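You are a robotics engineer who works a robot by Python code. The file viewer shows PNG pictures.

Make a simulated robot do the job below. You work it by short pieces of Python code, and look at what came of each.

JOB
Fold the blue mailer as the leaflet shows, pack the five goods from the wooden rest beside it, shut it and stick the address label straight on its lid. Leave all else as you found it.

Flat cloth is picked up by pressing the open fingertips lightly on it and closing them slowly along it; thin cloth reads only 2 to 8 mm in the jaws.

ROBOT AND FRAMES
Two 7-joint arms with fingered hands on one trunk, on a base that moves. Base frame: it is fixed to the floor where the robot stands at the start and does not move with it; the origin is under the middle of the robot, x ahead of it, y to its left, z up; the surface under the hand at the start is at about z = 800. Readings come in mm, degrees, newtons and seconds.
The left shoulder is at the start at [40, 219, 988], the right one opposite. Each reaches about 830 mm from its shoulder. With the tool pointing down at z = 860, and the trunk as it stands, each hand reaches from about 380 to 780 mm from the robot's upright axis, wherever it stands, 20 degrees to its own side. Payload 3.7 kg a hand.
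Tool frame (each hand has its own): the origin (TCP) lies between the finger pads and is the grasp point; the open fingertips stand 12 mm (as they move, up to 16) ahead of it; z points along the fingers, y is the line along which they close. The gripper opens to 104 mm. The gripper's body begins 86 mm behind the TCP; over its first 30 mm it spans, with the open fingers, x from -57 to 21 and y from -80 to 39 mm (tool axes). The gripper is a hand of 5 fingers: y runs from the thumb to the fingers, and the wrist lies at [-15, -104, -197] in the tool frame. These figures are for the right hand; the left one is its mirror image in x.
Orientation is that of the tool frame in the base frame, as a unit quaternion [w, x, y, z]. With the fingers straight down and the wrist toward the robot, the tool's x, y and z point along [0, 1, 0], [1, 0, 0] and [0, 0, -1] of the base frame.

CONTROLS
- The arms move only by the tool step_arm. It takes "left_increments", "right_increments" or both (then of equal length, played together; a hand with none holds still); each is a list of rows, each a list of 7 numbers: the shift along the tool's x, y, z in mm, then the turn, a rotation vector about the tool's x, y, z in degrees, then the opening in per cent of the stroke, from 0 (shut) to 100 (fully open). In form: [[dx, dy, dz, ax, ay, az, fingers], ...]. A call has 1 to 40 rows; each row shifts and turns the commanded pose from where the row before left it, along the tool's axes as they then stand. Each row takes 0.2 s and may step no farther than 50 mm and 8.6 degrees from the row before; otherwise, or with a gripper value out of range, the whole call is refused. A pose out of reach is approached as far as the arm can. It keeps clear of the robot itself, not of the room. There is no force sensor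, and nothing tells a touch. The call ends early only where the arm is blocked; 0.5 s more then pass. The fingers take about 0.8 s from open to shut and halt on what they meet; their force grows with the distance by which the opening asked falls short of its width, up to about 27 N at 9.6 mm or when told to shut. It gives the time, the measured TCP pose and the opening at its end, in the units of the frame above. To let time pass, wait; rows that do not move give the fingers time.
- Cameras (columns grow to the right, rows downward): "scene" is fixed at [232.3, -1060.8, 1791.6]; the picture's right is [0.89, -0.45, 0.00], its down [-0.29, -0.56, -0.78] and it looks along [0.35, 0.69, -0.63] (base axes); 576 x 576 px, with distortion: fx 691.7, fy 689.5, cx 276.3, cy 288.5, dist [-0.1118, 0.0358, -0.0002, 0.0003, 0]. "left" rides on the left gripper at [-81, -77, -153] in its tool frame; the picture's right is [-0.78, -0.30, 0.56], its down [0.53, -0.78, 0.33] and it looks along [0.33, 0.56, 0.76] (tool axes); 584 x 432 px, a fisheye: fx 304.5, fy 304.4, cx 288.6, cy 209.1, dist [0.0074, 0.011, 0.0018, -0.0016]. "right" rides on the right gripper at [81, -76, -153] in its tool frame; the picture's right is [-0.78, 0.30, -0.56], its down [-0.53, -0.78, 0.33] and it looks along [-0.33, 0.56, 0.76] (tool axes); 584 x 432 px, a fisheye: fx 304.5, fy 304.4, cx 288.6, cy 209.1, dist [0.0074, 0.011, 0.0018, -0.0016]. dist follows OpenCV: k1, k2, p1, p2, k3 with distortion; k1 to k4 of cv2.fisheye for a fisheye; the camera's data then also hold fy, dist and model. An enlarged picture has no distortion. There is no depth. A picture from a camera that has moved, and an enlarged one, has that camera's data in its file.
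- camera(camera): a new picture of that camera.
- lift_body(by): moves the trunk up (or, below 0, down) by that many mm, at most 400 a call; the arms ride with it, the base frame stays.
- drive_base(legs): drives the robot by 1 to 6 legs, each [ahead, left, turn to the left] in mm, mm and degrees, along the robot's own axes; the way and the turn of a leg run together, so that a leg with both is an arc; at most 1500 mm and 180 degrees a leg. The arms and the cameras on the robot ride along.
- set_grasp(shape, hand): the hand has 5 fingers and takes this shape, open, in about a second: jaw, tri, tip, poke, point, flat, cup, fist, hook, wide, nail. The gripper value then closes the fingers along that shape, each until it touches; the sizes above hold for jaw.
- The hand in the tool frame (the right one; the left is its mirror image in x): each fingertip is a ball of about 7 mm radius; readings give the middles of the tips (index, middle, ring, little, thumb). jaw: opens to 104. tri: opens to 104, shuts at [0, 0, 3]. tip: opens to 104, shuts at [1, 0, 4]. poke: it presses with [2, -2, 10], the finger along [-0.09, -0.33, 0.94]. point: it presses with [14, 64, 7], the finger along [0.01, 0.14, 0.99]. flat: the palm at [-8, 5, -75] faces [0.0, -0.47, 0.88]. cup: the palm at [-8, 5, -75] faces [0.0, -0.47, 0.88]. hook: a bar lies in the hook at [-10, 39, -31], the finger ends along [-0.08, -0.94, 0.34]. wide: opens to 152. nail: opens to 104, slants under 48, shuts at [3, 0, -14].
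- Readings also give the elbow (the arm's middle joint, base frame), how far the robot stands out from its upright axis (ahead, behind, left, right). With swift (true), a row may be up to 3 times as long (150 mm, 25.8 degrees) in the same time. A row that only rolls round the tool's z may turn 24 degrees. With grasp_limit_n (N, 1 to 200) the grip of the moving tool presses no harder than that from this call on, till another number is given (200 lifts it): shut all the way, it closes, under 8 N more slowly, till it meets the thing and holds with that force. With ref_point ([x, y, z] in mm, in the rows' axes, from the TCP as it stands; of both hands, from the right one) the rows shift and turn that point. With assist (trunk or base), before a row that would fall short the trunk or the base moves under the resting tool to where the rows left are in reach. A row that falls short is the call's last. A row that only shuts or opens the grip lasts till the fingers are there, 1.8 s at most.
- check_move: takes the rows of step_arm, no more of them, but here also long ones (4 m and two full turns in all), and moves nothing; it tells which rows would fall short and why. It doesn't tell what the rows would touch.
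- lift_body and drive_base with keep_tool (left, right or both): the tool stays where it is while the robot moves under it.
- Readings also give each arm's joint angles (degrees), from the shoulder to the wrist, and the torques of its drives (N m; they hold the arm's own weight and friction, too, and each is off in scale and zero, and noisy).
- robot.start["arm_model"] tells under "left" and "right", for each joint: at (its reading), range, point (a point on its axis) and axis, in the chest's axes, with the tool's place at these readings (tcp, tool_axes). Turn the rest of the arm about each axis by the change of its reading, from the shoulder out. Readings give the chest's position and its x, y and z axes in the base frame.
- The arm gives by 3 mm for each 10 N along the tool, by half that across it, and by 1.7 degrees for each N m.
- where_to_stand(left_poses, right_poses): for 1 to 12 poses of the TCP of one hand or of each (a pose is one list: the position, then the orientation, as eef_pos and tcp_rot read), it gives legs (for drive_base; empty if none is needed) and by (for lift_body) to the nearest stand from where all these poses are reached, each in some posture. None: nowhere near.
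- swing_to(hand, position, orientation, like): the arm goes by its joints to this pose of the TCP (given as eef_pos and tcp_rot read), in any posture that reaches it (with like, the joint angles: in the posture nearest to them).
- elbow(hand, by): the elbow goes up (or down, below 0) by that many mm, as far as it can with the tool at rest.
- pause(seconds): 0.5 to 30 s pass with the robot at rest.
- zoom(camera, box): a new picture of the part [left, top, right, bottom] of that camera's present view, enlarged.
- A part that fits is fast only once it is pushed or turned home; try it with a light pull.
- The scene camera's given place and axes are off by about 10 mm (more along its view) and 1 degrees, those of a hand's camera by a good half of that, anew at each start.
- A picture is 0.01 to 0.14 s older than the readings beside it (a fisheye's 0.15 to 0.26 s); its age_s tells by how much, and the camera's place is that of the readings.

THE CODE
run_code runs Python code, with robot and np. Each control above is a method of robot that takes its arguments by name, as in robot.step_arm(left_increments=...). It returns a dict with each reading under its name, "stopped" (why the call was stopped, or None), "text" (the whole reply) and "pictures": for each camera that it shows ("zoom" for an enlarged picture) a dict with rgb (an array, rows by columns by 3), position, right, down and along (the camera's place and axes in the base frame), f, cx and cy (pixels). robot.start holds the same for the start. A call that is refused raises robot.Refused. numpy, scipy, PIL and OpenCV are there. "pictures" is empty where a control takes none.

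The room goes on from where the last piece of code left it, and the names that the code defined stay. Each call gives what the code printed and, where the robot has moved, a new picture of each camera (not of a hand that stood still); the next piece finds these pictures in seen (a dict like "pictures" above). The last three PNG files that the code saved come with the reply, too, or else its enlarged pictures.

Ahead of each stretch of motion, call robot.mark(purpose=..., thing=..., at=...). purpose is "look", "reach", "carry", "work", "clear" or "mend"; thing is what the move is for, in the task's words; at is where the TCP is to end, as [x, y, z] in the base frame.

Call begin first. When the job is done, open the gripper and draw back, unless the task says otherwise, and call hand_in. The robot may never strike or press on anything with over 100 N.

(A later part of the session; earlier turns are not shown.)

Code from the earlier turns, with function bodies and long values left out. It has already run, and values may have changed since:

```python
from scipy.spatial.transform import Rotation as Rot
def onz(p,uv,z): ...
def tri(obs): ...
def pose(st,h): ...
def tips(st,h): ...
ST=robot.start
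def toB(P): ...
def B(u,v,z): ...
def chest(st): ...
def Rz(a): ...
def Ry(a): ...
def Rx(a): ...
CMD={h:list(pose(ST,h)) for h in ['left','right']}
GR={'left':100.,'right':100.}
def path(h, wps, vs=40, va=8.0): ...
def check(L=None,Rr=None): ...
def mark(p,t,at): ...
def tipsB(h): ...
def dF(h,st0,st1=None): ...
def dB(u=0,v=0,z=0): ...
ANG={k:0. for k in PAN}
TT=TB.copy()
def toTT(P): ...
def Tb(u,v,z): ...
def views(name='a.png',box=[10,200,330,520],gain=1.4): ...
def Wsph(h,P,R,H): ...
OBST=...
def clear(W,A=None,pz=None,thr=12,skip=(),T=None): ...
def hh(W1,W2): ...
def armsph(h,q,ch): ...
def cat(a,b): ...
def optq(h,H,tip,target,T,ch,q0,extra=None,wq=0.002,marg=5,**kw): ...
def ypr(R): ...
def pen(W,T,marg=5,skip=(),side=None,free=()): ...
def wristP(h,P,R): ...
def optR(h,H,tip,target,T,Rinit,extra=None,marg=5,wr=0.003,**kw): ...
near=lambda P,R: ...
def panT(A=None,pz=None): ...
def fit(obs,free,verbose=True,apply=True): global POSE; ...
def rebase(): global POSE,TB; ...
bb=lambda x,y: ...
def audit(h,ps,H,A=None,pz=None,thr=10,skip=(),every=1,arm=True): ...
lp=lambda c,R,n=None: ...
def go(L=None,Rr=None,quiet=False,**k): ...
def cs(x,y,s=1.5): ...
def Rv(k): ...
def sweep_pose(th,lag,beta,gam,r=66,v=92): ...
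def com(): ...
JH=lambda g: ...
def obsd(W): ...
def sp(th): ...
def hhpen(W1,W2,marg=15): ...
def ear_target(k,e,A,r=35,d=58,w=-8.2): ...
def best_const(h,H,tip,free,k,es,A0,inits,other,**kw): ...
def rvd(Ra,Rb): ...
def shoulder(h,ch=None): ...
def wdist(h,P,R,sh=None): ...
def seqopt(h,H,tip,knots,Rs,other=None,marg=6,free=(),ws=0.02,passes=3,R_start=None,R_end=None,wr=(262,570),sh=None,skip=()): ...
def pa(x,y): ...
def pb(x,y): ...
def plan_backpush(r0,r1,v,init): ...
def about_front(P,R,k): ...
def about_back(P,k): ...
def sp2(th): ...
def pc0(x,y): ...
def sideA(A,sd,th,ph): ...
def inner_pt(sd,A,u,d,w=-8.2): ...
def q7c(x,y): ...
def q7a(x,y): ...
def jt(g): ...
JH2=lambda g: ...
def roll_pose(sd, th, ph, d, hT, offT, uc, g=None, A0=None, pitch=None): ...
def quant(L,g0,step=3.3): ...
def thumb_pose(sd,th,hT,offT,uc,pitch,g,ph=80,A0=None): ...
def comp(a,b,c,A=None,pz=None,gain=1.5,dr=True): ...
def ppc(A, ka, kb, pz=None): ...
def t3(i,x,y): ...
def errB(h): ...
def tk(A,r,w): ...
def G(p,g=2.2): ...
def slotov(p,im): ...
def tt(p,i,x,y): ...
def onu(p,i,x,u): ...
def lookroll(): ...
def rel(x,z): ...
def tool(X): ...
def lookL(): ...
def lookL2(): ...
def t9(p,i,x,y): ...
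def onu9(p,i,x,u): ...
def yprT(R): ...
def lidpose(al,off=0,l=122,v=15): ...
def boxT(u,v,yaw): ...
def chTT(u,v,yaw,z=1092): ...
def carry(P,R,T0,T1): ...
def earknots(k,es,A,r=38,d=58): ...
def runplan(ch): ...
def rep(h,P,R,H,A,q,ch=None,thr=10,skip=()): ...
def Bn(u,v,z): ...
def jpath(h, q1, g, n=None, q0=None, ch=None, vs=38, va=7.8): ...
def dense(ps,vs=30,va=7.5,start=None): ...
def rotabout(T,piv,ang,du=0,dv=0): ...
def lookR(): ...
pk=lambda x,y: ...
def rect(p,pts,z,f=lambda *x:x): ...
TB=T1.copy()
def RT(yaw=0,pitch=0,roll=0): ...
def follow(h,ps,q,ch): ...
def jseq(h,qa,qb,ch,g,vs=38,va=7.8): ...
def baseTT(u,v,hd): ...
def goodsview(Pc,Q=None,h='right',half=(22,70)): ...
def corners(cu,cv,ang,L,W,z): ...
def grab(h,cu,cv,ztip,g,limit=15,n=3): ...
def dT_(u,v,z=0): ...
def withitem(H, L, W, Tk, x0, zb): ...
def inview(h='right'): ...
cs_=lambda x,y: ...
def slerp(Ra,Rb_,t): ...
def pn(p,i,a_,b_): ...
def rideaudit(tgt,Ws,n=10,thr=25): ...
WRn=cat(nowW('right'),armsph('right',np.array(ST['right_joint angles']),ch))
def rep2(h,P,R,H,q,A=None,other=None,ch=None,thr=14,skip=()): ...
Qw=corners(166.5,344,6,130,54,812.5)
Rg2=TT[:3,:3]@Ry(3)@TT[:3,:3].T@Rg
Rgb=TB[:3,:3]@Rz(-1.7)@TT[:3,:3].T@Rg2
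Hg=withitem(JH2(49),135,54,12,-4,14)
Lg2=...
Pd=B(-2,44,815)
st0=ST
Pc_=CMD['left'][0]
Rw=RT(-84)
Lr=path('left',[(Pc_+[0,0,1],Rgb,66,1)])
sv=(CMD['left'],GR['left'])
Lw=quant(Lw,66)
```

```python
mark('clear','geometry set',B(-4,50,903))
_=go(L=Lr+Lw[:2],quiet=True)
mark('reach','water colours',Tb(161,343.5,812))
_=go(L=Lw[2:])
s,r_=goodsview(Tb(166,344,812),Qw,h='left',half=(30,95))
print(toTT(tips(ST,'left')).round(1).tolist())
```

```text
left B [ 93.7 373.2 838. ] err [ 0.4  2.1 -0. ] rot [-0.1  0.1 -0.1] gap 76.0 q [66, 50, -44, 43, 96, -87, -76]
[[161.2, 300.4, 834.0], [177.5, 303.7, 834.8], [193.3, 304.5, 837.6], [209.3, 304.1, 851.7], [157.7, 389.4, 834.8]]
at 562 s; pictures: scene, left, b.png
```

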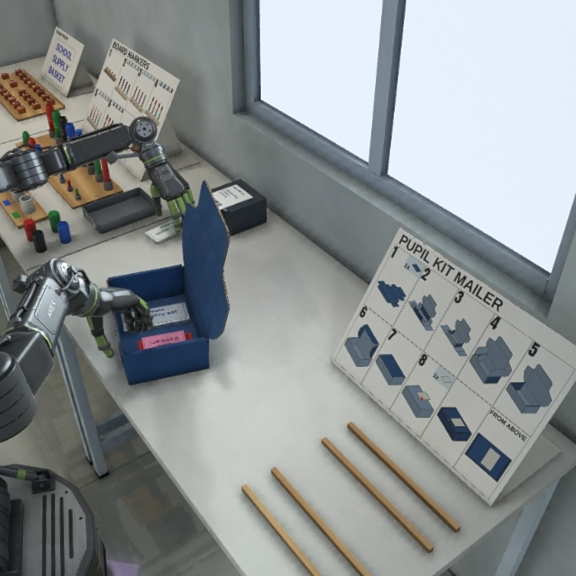

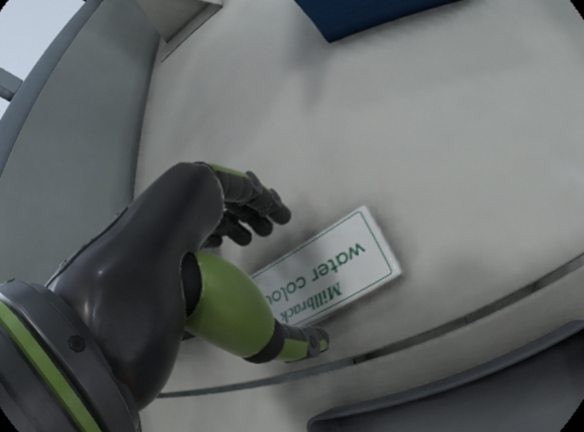

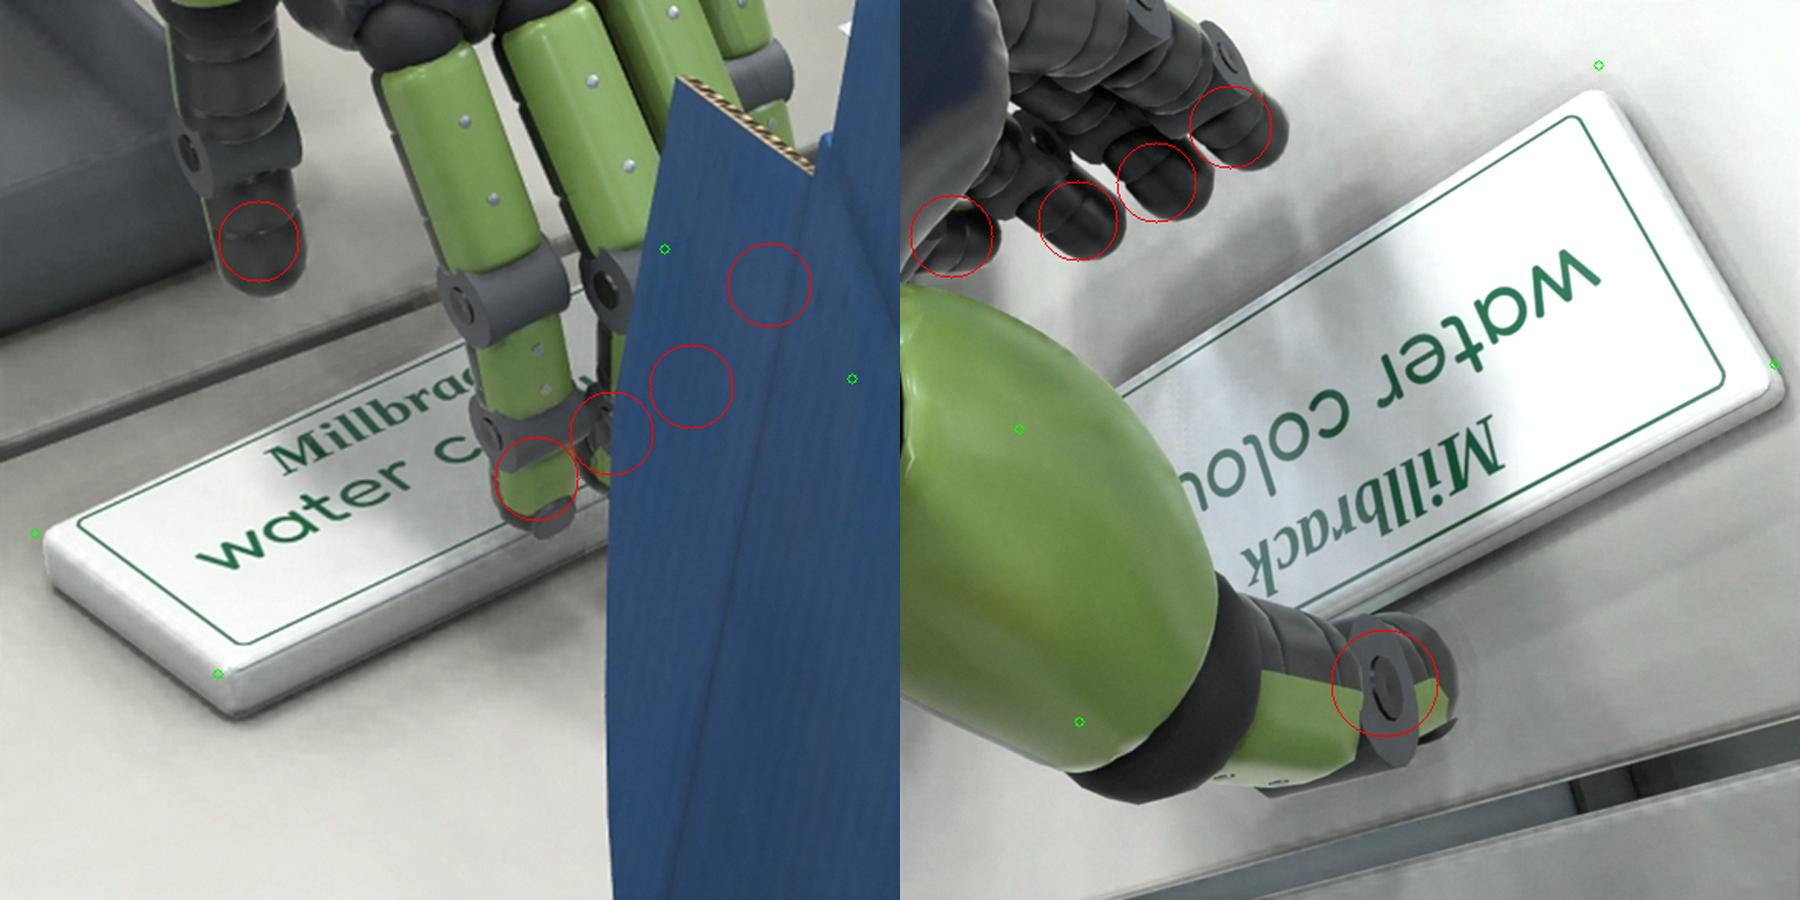

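```python
for sa,ra in [((243,645),(1577,115)),((77,524),(1727,380))]:
    X,e=tri([(s,t9(s,0,*sa)),(r_,t9(r_,1,*ra))]); print(np.round(e,1), toTT(X))
for p,i,a_,b_ in [(s,0,(250,642),(490,538)),(s,0,(85,518),(460,345)),(r_,1,(1570,116),(1125,399)),(r_,1,(1720,388),(1298,609))]:
    Q=toTT(onz(p,[t9(p,i,*a_),t9(p,i,*b_)],811.5)); dd=Q[1]-Q[0]; print(Q[0],np.degrees(np.arctan2(dd[1],dd[0])).round(1))
Rw2=TT[:3,:3]@Rz(6)@Ry(2.5)@TT[:3,:3].T@RT(-90)
tp=np.array(ST['left_fingertips'])@Rw2.T
err=pose(ST,'left')[0]-CMD['left'][0]
Pn=Tb(164,345,806.8-tp[[0,1,4],2].mean())-err*[1,1,0]
st0=ST
_=go(L=path('left',[(Pn+[0,0,9],Rw2,72,1),(Pn,Rw2,72,1)]))
print(toTT(tips(ST,'left')).round(1).tolist(), dF('left',st0))
```

```text
[0.6 0.6] [111.7 315.9 811.7]
[0.4 0.4] [106.2 363.5 811.7]
[113.9 316.4 811.5] 3.9
[108.6 364.5 811.5] 6.7
[112.2 315.6 811.5] 6.8
[107.2 364.2 811.5] 6.4
left B [ 97.3 373.2 811.9] err [2.  1.8 1.5] rot [-0.5 -0.2 -0.1] gap 77.0 q [67, 45, -45, 32, 95, -88, -82]
[[164.5, 299.2, 808.5], [180.7, 301.2, 807.8], [198.0, 302.1, 810.1], [213.5, 301.3, 824.2], [160.5, 388.4, 808.6]] [-0.9 -0.5 -3.8]
at 563 s; pictures: scene, left
```

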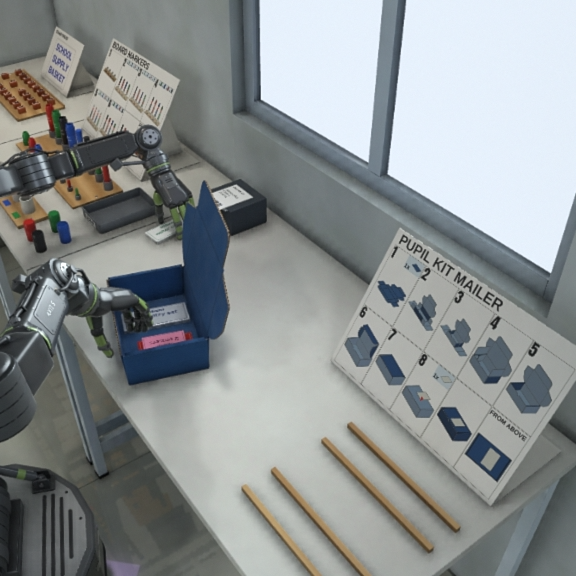

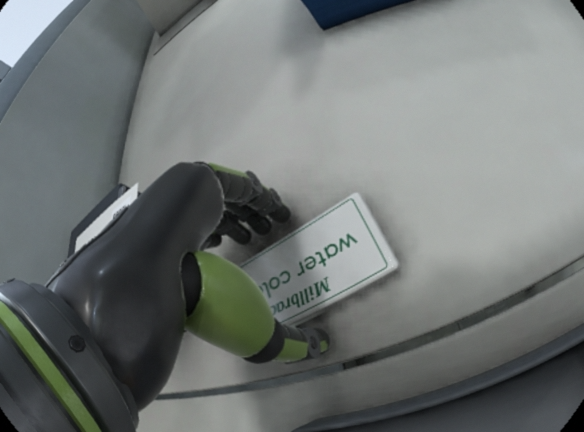

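```python
st0=ST
_=go(L=path('left',[(Pn,Rw2,0,1),(Pn,Rw2,0,1)]),grasp_limit_n=15)
zt=tips(ST,'left')[:,2]; print(zt, dF('left',st0), np.round(ST['left_fingertips'],1).tolist()); Pgrasp=pose(ST,'left')
mark('carry','water colours',B(0,45,827))
_=go(L=path('left',[(Pn+[0,0,10],Rw2,0,1),(Tb(140,342,840),Rw2,0,1),(Tb(105,338,858),Rw2,0,1)]))
print(np.round(ST['left_fingertips'],1).tolist())
s,r_=goodsview(pose(ST,'left')[0],h='left',half=(32,95))
```

```text
left B [ 97.2 372.6 811.7] err [1.9 1.2 1.3] rot [-0.5 -0.1 -0.2] gap 54.2 q [67, 45, -45, 32, 95, -88, -81]
[807.8 808.2 809.8 821.4 808.6] [-0.6  1.6  0.7] [[-6.0, 33.0, 4.4], [11.3, 32.4, 3.3], [28.4, 32.7, 0.9], [41.9, 26.6, -11.4], [0.5, -37.2, 2.8]]
left B [ 44.4 348.2 856.8] err [ 2.4  0.2 -1.2] rot [-0.1  0.1 -0.1] gap 49.4 q [59, 61, -44, 66, 103, -84, -62]
[[-5.9, 31.9, 4.6], [11.1, 31.8, 4.1], [27.6, 31.4, -0.2], [42.0, 28.3, -11.9], [-0.8, -33.8, 2.6]]
at 565 s; pictures: scene, left, b.png
```

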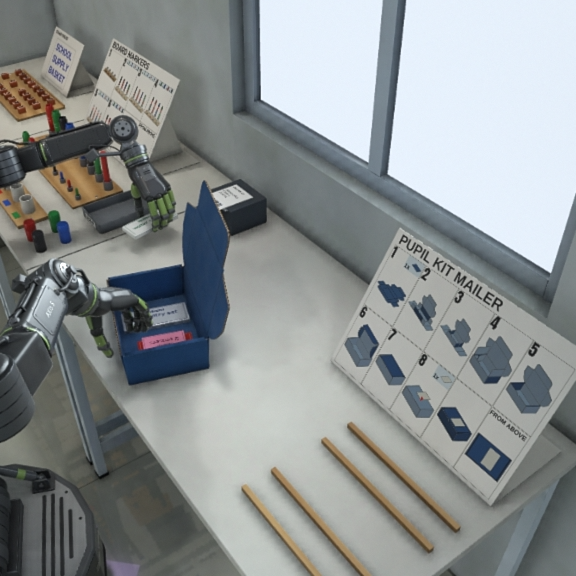

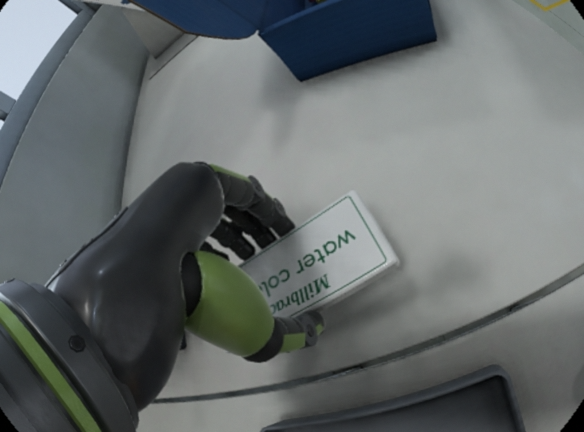

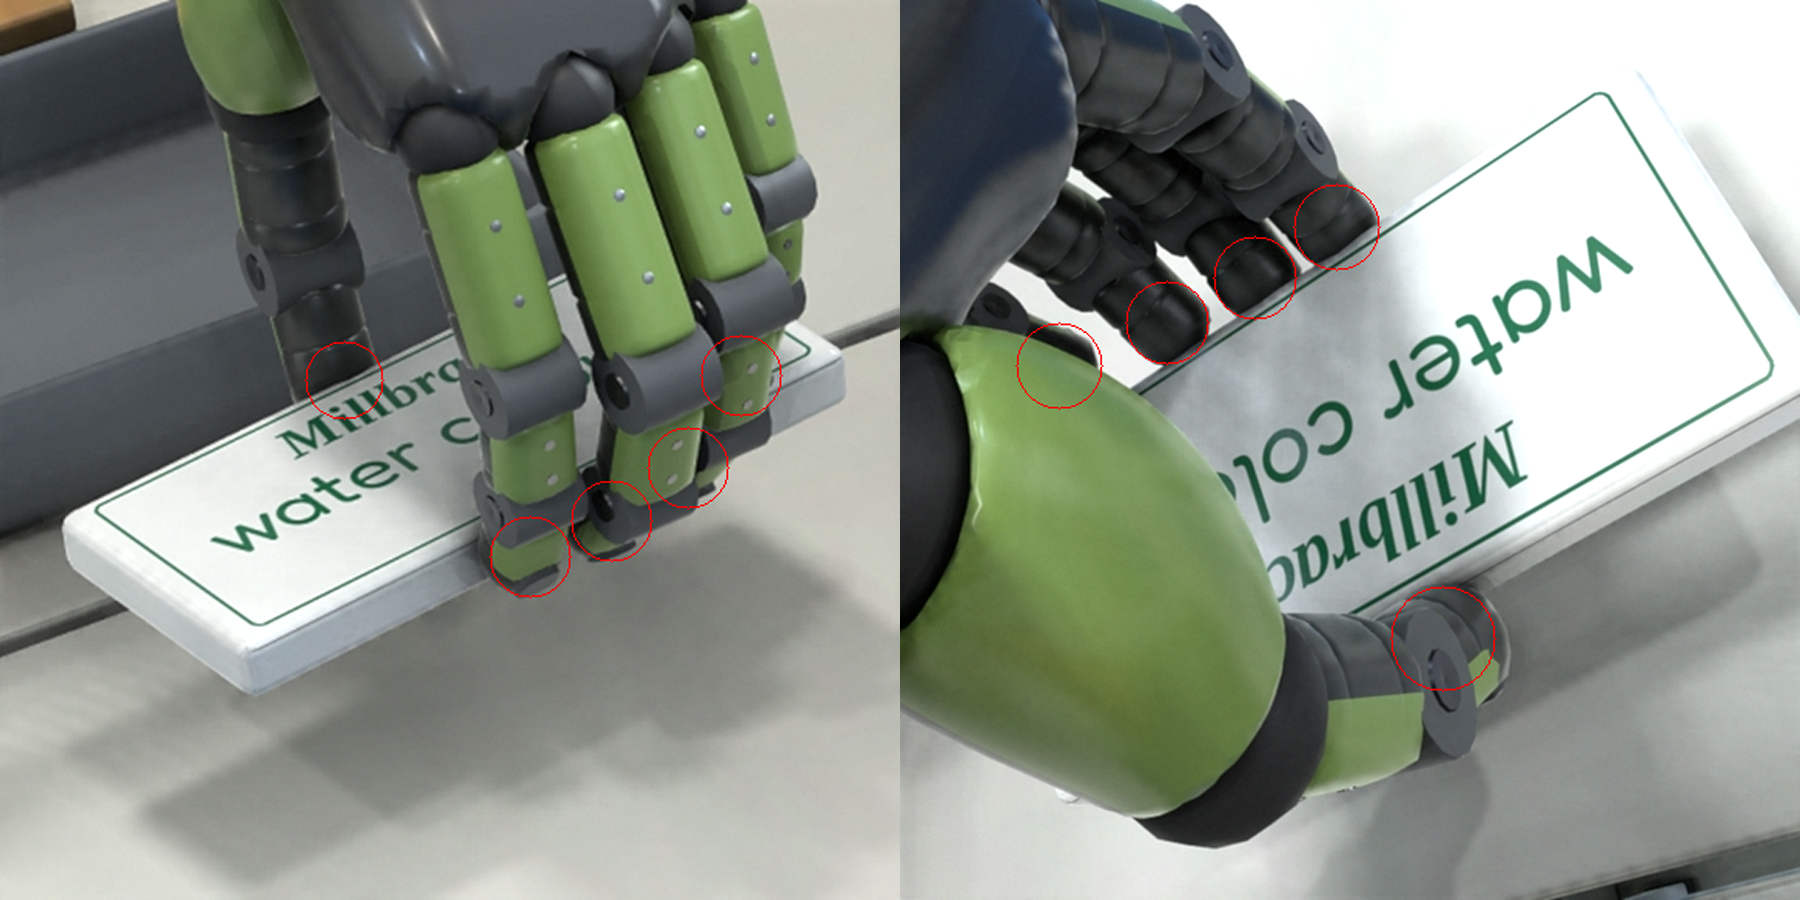

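```python
P_,R_=pose(ST,'left')
Xs=[]
for sa,ra in [((257,626),(1603,92)),((95,512),(1774,369))]:
    X,e=tri([(s,t9(s,0,*sa)),(r_,t9(r_,1,*ra))]); Xs.append(X); print((X-P_)@R_, np.round(e,1), toTT(X))
N=[pn(s,0,(265,623),(480,518)),pn(s,0,(103,505),(445,338)),pn(s,0,(260,692),(478,582)),pn(r_,1,(1595,95),(1143,393)),pn(r_,1,(1768,378),(1352,612))]
u_,s_,vt=np.linalg.svd(np.array(N)); d=vt[-1]*np.sign(vt[-1]@TT[:3,0]); print((d@TT[:3,:3]).round(3).tolist(), s_.round(3).tolist())
Q=toTT(onz(s,[t9(s,0,*x) for x in [(257,626),(95,512),(811,351)]],Xs[0][2])); print(Q)
ctr=(onz(s,[t9(s,0,95,512)],Xs[0][2])[0]+onz(s,[t9(s,0,811,351)],Xs[0][2])[0])/2; cw=(ctr-P_)@R_; print('centre in tool',cw)
angw=np.degrees(np.arctan2(*(d@TT[:3,:3])[[1,0]])); print(angw)
Rwb=TB[:3,:3]@Rz(-angw)@TT[:3,:3].T@Rw2
Hw=withitem(JH2(49),130,54,12,-4,14)
Pd=B(3.5,47,826.5)-Rwb@cw; print(toB(Pd))
Lw2=path('left',[(B(-8,270,895),slerp(Rw2,Rwb,.3),0),(B(-28,175,916),slerp(Rw2,Rwb,.7),0),(B(-5,60,916),Rwb,0),(Pd*[1,1,0]+[0,0,900],Rwb,0)],vs=38)
audit('left',Lw2,Hw,thr=16,skip=('water',))
```

```text
[-55.3  24.2   2.4] [0.6 0.6] [ 54.7 307.6 857. ]
[-57.6 -23.3   2.2] [0.7 0.7] [ 47.6 354.6 857.3]
[0.989, 0.147, 0.012] [1.813, 1.309, 0.008]
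[[ 54.1 307.5 857. ]
 [ 47.  355.  857. ]
 [172.9 326.9 857. ]]
centre in tool [  81.1 -245.7  264.5]
8.437621302012658
[ -76.4 -195.5 1094.3]
0 ik 0 [57, 63, -44, 74, 105, -84, -58] []
1 ik 0 [57, 65, -44, 82, 106, -84, -55] []
2 ik 0 [57, 65, -44, 88, 107, -84, -51] []
3 ik 0 [58, 63, -44, 92, 106, -84, -48] []
4 ik 0 [60, 60, -45, 95, 106, -85, -46] []
5 ik 0 [62, 57, -46, 97, 105, -86, -44] []
6 ik 0 [64, 52, -48, 96, 103, -87, -42] []
7 ik 0 [65, 48, -49, 94, 102, -87, -41] []
8 ik 0 [67, 43, -51, 92, 100, -87, -41] []
9 ik 0 [68, 38, -53, 90, 99, -87, -41] []
10 ik 0 [69, 35, -54, 92, 97, -85, -36] []
11 ik 0 [69, 31, -56, 93, 94, -83, -31] []
12 ik 0 [70, 26, -58, 93, 91, -81, -27] [('front', 'item', 15.7)]
13 ik 0 [70, 21, -60, 93, 89, -80, -23] [('front', 'item', 13.1), ('eFR', 'middleT', 13.9), ('oR', 'middleT', 10.3), ('sR', 'item', 8.9), ('iR', 'item', 8.9)]
14 ik 0 [71, 16, -62, 91, 86, -78, -20] [('front', 'item', 9.9), ('eFR', 'item', 11.4), ('oR', 'item', 5.3), ('sR', 'item', 5.3), ('iR', 'item', 7.5)]
15 ik 0 [72, 11, -63, 89, 84, -77, -17] [('front', 'item', 14.8), ('eFR', 'thumbT', 10.8), ('oR', 'thumbT', 6.9), ('sR', 'thumbT', 6.9), ('iR', 'thumbT', 9.0)]
16 ik 0 [72, 6, -65, 86, 81, -75, -15] []
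at 565 s; pictures: none, as the robot has not moved
```

```python
ctr=Tb(*((Q[1]+Q[2])/2)); cw=(ctr-P_)@R_; print('centre in tool',cw)
assert np.linalg.norm(cw)<12
Pd=B(3.5,47,826.5)-Rwb@cw; print(toB(Pd))
Lw2=path('left',[(B(-8,270,895),slerp(Rw2,Rwb,.3),0),(B(-28,175,916),slerp(Rw2,Rwb,.7),0),(B(-5,60,916),Rwb,0),(Pd*[1,1,0]+[0,0,900]-dB(1.5,1.5,0),Rwb,0),(Pd*[1,1,0]+[0,0,865]-dB(1.5,1.5,0),Rwb,0)],vs=38)
audit('left',Lw2,Hw,thr=16,skip=('water',))
mark('carry','water colours',Pd)
_=go(L=Lw2)
s,r_=goodsview(B(0,47,830),h='left',half=(32,110))
```

```text
centre in tool [ 3.  -3.3 -0.3]
[  0.4  43.9 826.3]
0 ik 0 [57, 63, -44, 74, 105, -84, -58] []
1 ik 0 [57, 65, -44, 82, 106, -84, -55] []
2 ik 0 [57, 65, -44, 88, 107, -84, -51] []
3 ik 0 [58, 63, -44, 92, 106, -84, -48] []
4 ik 0 [60, 60, -45, 95, 106, -85, -46] []
5 ik 0 [62, 57, -46, 97, 105, -86, -44] []
6 ik 0 [64, 52, -48, 96, 103, -87, -42] []
7 ik 0 [65, 48, -49, 94, 102, -87, -41] []
8 ik 0 [67, 43, -51, 92, 100, -87, -41] []
9 ik 0 [68, 38, -53, 90, 99, -87, -41] []
10 ik 0 [68, 36, -54, 88, 97, -85, -41] []
11 ik 0 [64, 36, -55, 88, 95, -82, -43] [('back', 'item', 12.7)]
left B [  1.2  46.7 864.5] err [ 2.3  4.4 -0.5] rot [-0.3  0.4  0.1] gap 48.9 q [63, 36, -54, 88, 95, -82, -44]
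at 569 s; pictures: scene, left, b.png
```

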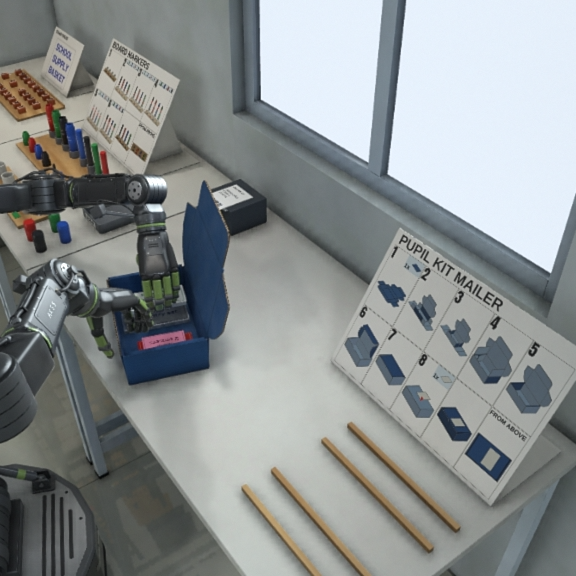

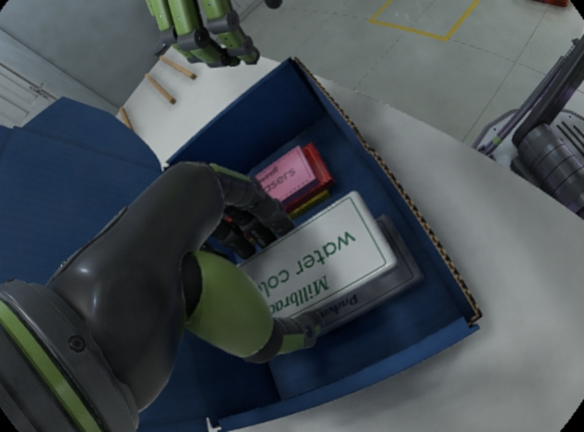

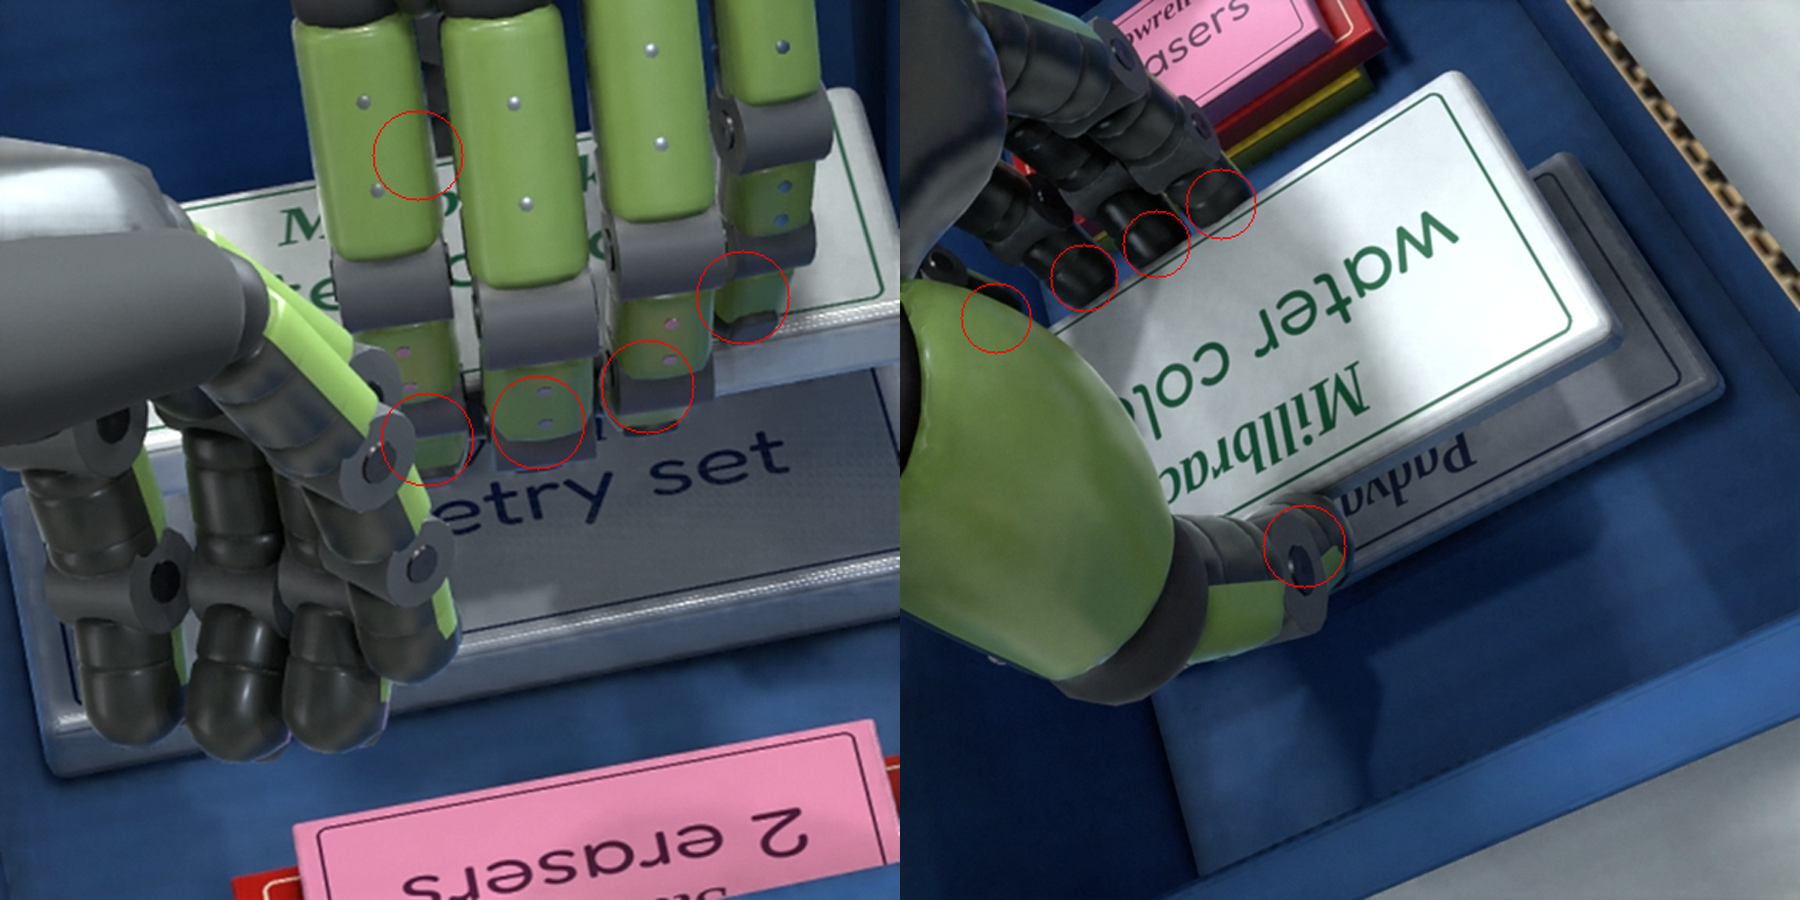

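```python
Pd2=Pd-dB(2,2.5,0)
_=go(L=path('left',[(Pd2+[0,0,14],Rwb,0,1),(Pd2+[0,0,4],Rwb,0,1)]))
st0=ST
_=go(L=path('left',[(Pd2+[0,0,-2.5],Rwb,0,1)]))
print(tipsB('left').round(1).tolist(), dF('left',st0))
s,r_=goodsview(B(0,47,820),h='left',half=(32,110))
```

```text
left B [ -2.   43.6 830.5] err [-0.4  2.3  0.2] rot [-0.3  0.4  0.1] gap 48.9 q [60, 36, -55, 88, 93, -79, -46]
left B [ -1.3  44.7 825.9] err [0.3 3.3 2.1] rot [-0.1  0.   0.2] gap 49.7 q [59, 36, -55, 87, 93, -79, -46]
[[-8.9, 13.5, 822.2], [6.7, 14.0, 822.4], [24.3, 13.4, 824.7], [40.0, 14.8, 836.0], [0.5, 78.8, 822.5]] [-0.5 -0.7 -4. ]
at 570 s; pictures: scene, left, b.png
```

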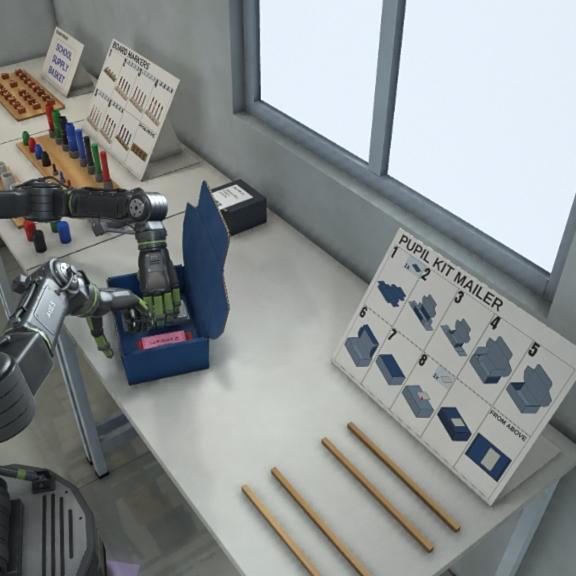

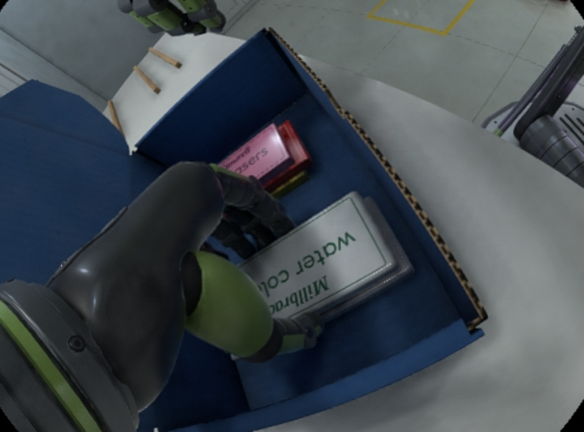

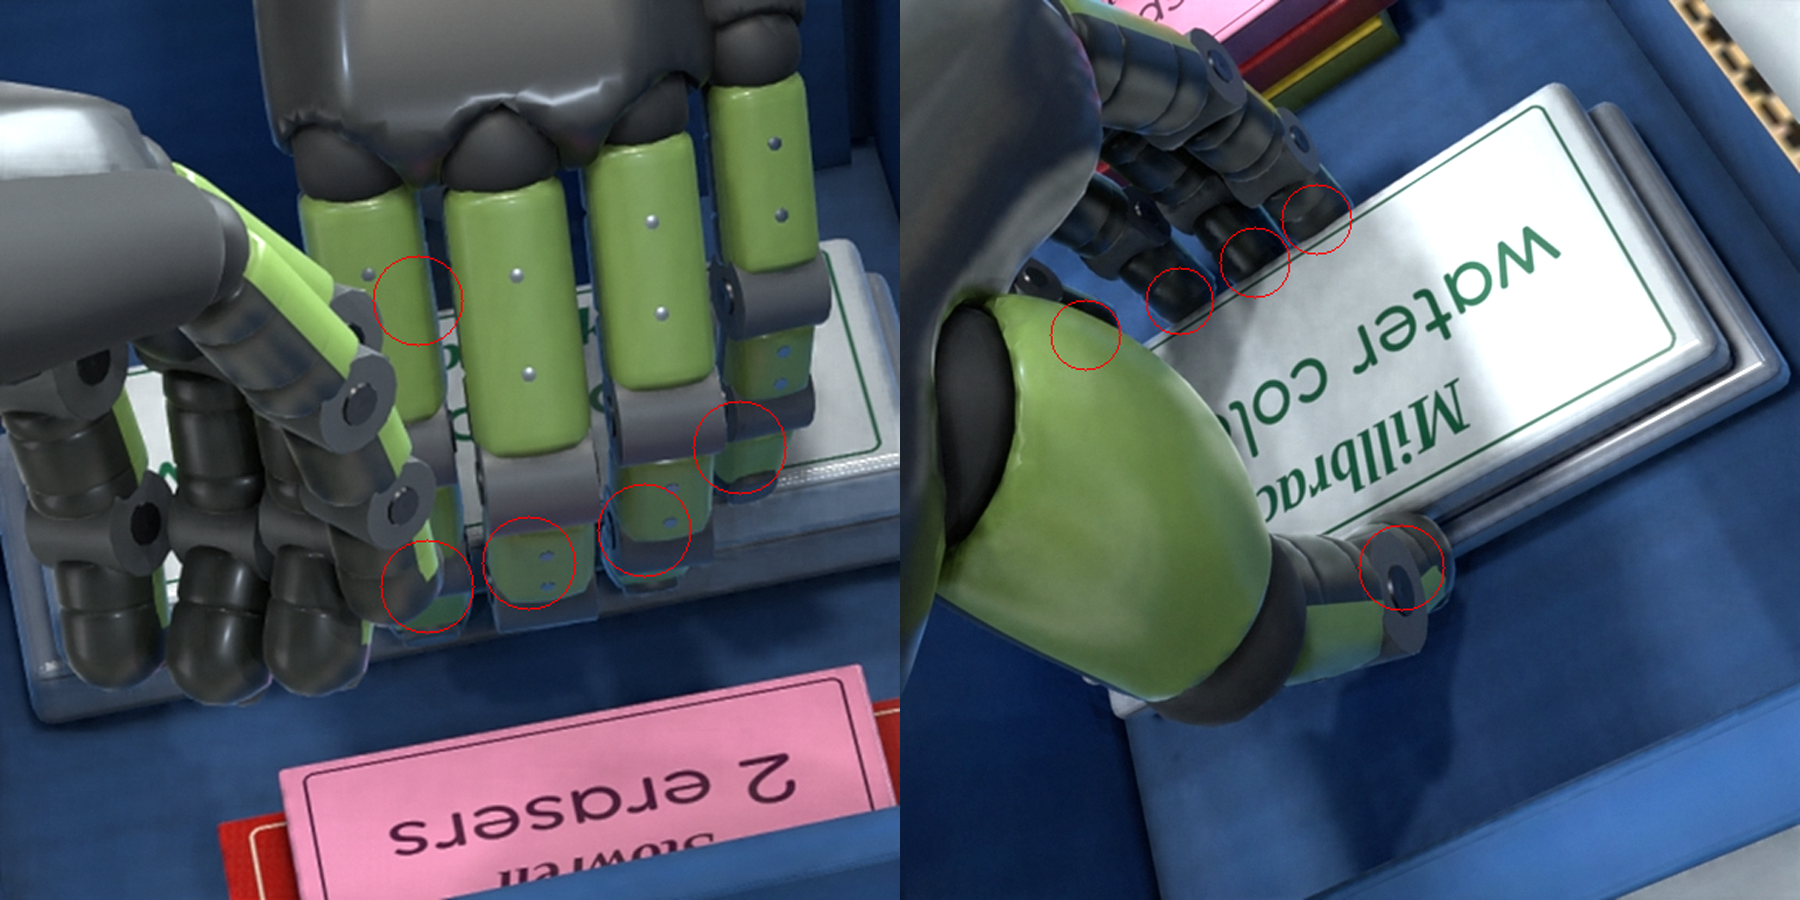

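```python
OBST.pop('water',None)
def Acp(**k): A=dict(ANG); A.update(k); return A
def lidT(A=None): return panT(A)['lid']
def flappose(h,phi,d,l,g,yaw=0,A=None,rt=9.0):
    sg=-1 if h=='right' else 1; T=lidT(A); a=np.radians(phi)
    X=np.array([158+l, sg*(112.5+d*np.cos(a)+rt*np.sin(a)), d*np.sin(a)-rt*np.cos(a)])
    z=np.array([0,-sg,0.]); y=np.array([0,0,-1.]); R=np.c_[np.cross(y,z),y,z]; R=Rx(sg*yaw)@R
    Rw_=T[:3,:3]@R; th=np.array([0,-(0.52*g+8),2.5])
    return T[:3,:3]@X+T[:3,3]-Rw_@th,Rw_,g
# holder pose
Ph=B(-2,46,813); WLh=cat(Wsph('left',Ph,Rwb,JH2(66)),armsph('left',np.array(ST['left_joint angles']),chest(ST)))
print(clear(WLh,thr=14))
q=np.array(ST['right_joint angles'])
kn=[(-20,55,50),(0,55,50),(30,55,55),(60,53,60),(85,50,55),(105,48,46),(125,48,40),(145,50,28),(165,52,15)]
for yaw in (0,15,-15):
    print('yaw',yaw); q=np.array(ST['right_joint angles'])
    for phi,d,g in kn:
        P,R,g=flappose('right',phi,d,70,g,yaw); print(phi,toB(P).round(),end=' '); q=rep2('right',P,R,JH2(g),q,A=Acp(fR=max(phi,0)),other=WLh,thr=10)
```

```text
[('floor', 'middleT', -4.4), ('table', 'middleT', -2.4)]
yaw 0
-20 [ 162. -164.  932.] [-90, -90, 76] ik 0 [57, 29, -50, 58, 129, -41, 24] 555 [] (182.8, 'thumbT', 'palm')
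0 [ 144. -170.  937.] [-90, -90, 76] ik 0 [55, 33, -51, 64, 129, -39, 27] 538 [('fR', 'thumb1', -1.7)] (183.1, 'thumbT', 'palm')
30 [ 119. -167.  943.] [-90, -90, 76] ik 0 [53, 38, -52, 74, 128, -34, 31] 512 [('fR', 'thumbT', -1.1)] (175.1, 'thumbT', 'palm')
60 [ 100. -149.  948.] [-90, -90, 76] ik 0 [53, 40, -55, 81, 126, -29, 36] 490 [('fR', 'thumbT', -2.5)] (157.1, 'thumbT', 'palm')
85 [  90. -128.  951.] [-90, -90, 76] ik 0 [54, 41, -58, 85, 124, -25, 40] 476 [('fR', 'thumbT', -3.3)] (137.6, 'thumbT', 'palm')
105 [  86. -111.  952.] [-90, -90, 76] ik 0 [55, 40, -61, 87, 121, -21, 43] 470 [('lid', 'middle3', 5.2), ('fR', 'thumbT', -3.4)] (122.0, 'thumbT', 'palm')
125 [ 87. -95. 951.] [-90, -90, 76] ik 0 [57, 39, -64, 87, 120, -19, 46] 469 [('lid', 'middle2', 2.8), ('fR', 'thumbT', -2.7)] (107.4, 'thumbT', 'palm')
145 [ 89. -79. 951.] [-90, -90, 76] ik 0 [59, 37, -67, 87, 118, -17, 48] 471 [('lid', 'indexT', -0.2), ('fR', 'thumb2', -1.5)] (94.8, 'thumbT', 'palm')
165 [ 96. -67. 949.] [-90, -90, 76] ik 0 [59, 35, -67, 85, 118, -16, 48] 478 [('lid', 'indexT', 0.3), ('fR', 'thumb2', -1.3)] (87.5, 'thumbT', 'palm')
yaw 15
-20 [ 160. -172.  933.] [-90, -75, 76] ik 0 [90, 39, -117, 77, 75, 16, 118] 502 [('fR', 'thumb1', 8.7)] (183.4, 'thumbT', 'palm')
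0 [ 142. -179.  937.] [-90, -75, 76] ik 0 [89, 43, -114, 83, 77, 14, 113] 485 [('fR', 'thumb1', -6.1)] (183.6, 'thumbT', 'palm')
30 [ 117. -177.  944.] [-90, -75, 76] ik 0 [89, 48, -112, 90, 91, 11, 97] 459 [('fR', 'thumbT', -0.1)] (175.4, 'thumbT', 'palm')
60 [  98. -159.  949.] [-90, -75, 76] ik 0 [95, 47, -121, 96, 112, 17, 80] 437 [('fR', 'thumbT', -1.8)] (157.3, 'thumbT', 'palm')
85 [  88. -138.  951.] [-90, -75, 76] ik 0 [99, 44, -126, 100, 122, 21, 72] 424 [('fR', 'thumbT', -3.0)] (137.7, 'thumbT', 'palm')
105 [  84. -119.  952.] [-90, -75, 76] ik 0 [101, 41, -128, 101, 128, 24, 69] 419 [('lid', 'indexT', 6.6), ('fR', 'thumbT', -3.4)] (122.1, 'thumbT', 'palm')
125 [  85. -102.  952.] [-90, -75, 76] ik 0 [102, 37, -129, 101, 132, 27, 67] 419 [('lid', 'middle3', -0.5), ('fR', 'thumbT', -3.1)] (107.6, 'thumbT', 'palm')
145 [ 88. -85. 951.] [-90, -75, 76] ik 0 [102, 34, -130, 100, 136, 28, 65] 422 [('lid', 'middle2', -7.3), ('fR', 'middle2', -7.3)] (94.9, 'thumbT', 'palm')
165 [ 95. -71. 949.] [-90, -75, 76] ik 0 [101, 31, -130, 98, 137, 29, 65] 430 [('lid', 'middle1', -2.9), ('fR', 'middle1', -2.7)] (87.7, 'thumbT', 'palm')
yaw -15
-20 [ 161. -155.  932.] [-90, -105, 76] ik 0 [69, 13, -46, 17, 135, -72, 5] 610 [] (182.5, 'thumbT', 'palm')
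0 [ 143. -161.  937.] [-90, -105, 76] ik 0 [62, 21, -46, 36, 135, -66, 12] 593 [('fR', 'thumbT', -0.1)] (182.9, 'thumbT', 'palm')
30 [ 118. -158.  944.] [-90, -105, 76] ik 0 [57, 27, -47, 52, 134, -60, 18] 567 [('fR', 'thumbT', -2.0)] (171.5, 'ringT', 'little1')
60 [  99. -139.  948.] [-90, -105, 76] ik 0 [55, 30, -47, 62, 133, -54, 22] 544 [('fR', 'thumbT', -3.0)] (149.0, 'ringT', 'little1')
85 [  90. -119.  951.] [-90, -105, 76] ik 0 [53, 30, -49, 67, 132, -50, 24] 531 [('fR', 'thumbT', -3.4)] (127.7, 'ringT', 'palm')
105 [  86. -103.  952.] [-90, -105, 76] ik 0 [53, 30, -50, 69, 131, -47, 26] 525 [('lid', 'indexT', 2.2), ('fR', 'thumbT', -3.0)] (111.3, 'ringT', 'palm')
125 [ 87. -87. 952.] [-90, -105, 76] ik 0 [54, 28, -50, 70, 130, -45, 26] 524 [('lid', 'indexT', 0.5), ('fR', 'thumbT', -2.0)] (98.0, 'ringT', 'palm')
145 [ 89. -73. 951.] [-90, -105, 76] ik 0 [54, 27, -51, 69, 130, -44, 27] 526 [('lid', 'indexT', -2.8), ('fR', 'thumb2', -1.9)] (86.7, 'ringT', 'palm')
165 [ 96. -63. 949.] [-90, -105, 76] ik 0 [55, 24, -52, 66, 129, -44, 26] 533 [('lid', 'indexT', -1.6), ('fR', 'thumb2', -1.7)] (81.4, 'ringT', 'palm')
at 570 s; pictures: none, as the robot has not moved
```

```python
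P0f,R0f,g0f=flappose('right',-22,55,70,55,-5); print(toB(P0f))
Rc_=CMD['right'][1]; print(np.degrees(Rot.from_matrix(Rc_.T@R0f).magnitude()))
Lt=path('right',[(B(-45,-185,932),slerp(Rc_,R0f,.3),55),(B(20,-225,935),slerp(Rc_,R0f,.65),55),(B(100,-228,934),R0f,55),(B(160,-212,932),R0f,55),(P0f,R0f,55)],vs=45,va=8.4)
audit('right',Lt,JH2,thr=18)
check(Rr=Lt)
```

```text
[ 165.8 -159.4  931.3]
113.92738279736744
0 ik 0 [111, 45, -108, 124, 73, -49, 38] []
1 ik 0 [109, 49, -107, 122, 79, -45, 34] []
2 ik 0 [107, 52, -106, 119, 86, -42, 29] []
3 ik 0 [105, 55, -105, 116, 93, -40, 24] []
4 ik 0 [102, 58, -103, 113, 101, -39, 19] []
5 ik 0 [98, 59, -100, 108, 111, -38, 14] []
6 ik 0 [93, 59, -97, 103, 119, -39, 9] []
7 ik 0 [89, 59, -94, 97, 128, -39, 5] []
8 ik 0 [85, 59, -91, 92, 135, -40, 2] []
9 ik 0 [81, 58, -88, 88, 142, -42, 1] []
10 ik 0 [77, 56, -85, 83, 148, -42, 0] []
11 ik 0 [74, 54, -83, 78, 154, -43, 0] []
12 ik 0 [71, 51, -81, 74, 159, -43, 1] []
13 ik 0 [66, 49, -76, 70, 160, -44, 4] []
14 ik 0 [62, 46, -70, 66, 160, -44, 8] []
15 ik 0 [64, 39, -70, 56, 159, -48, 8] []
16 ik 0 [67, 31, -70, 43, 159, -53, 6] []
17 ik 0 [67, 30, -71, 45, 159, -49, 7] [('fR', 'thumbT', 17.7)]
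18 ik 0 [67, 28, -71, 46, 158, -46, 8] []
every row is in reach
right fingertips at the last pose, as now bent (base frame): [[660.0, -183.0, 927.0], [657.0, -183.0, 910.0], [652.0, -186.0, 894.0], [649.0, -197.0, 878.0], [589.0, -179.0, 939.0]]
at 570 s; pictures: scene
```

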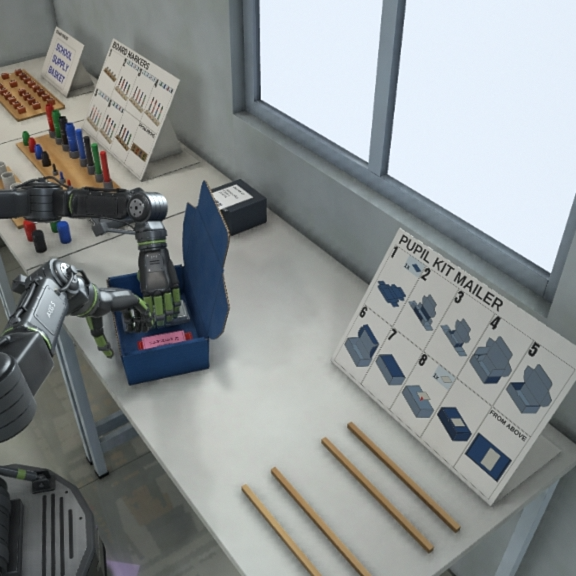

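```python
Pc_=CMD['left'][0]
Ph=B(-3,44,814.5)
Lh=path('left',[(Pc_+[0,0,1],Rwb,66,2),(Pc_+[0,0,1],Rwb,66,1),(Ph,Rwb,66,2)])
mark('reach','lid side flap (right)',P0f)
_=go(L=Lh,Rr=Lt,grasp_limit_n=200)
print(tipsB('left').round(1).tolist()); print(tipsB('right').round(1).tolist())
stL0=ST
a,b,c=views(box=[60,150,380,470])
```

```text
left B [ -1.   45.3 814.8] err [2.  1.3 0.3] rot [0.1 0.  0.1] gap 68.1 q [58, 36, -55, 87, 92, -78, -47]
right B [ 165.  -156.7  928.6] err [-0.7  2.8 -2.7] rot [ 0.1 -0.   0. ] gap 57.5 q [61, 26, -54, 48, 138, -48, 16]
[[-8.3, 5.0, 811.8], [7.9, 2.9, 811.6], [24.3, 2.1, 813.3], [40.0, 3.2, 824.5], [0.6, 88.0, 811.6]]
[[199.9, -149.3, 925.7], [197.0, -150.2, 908.7], [193.7, -153.5, 892.5], [192.6, -165.3, 876.9], [129.9, -157.4, 937.6]]
at 574 s; pictures: scene, right, left, a.png
```

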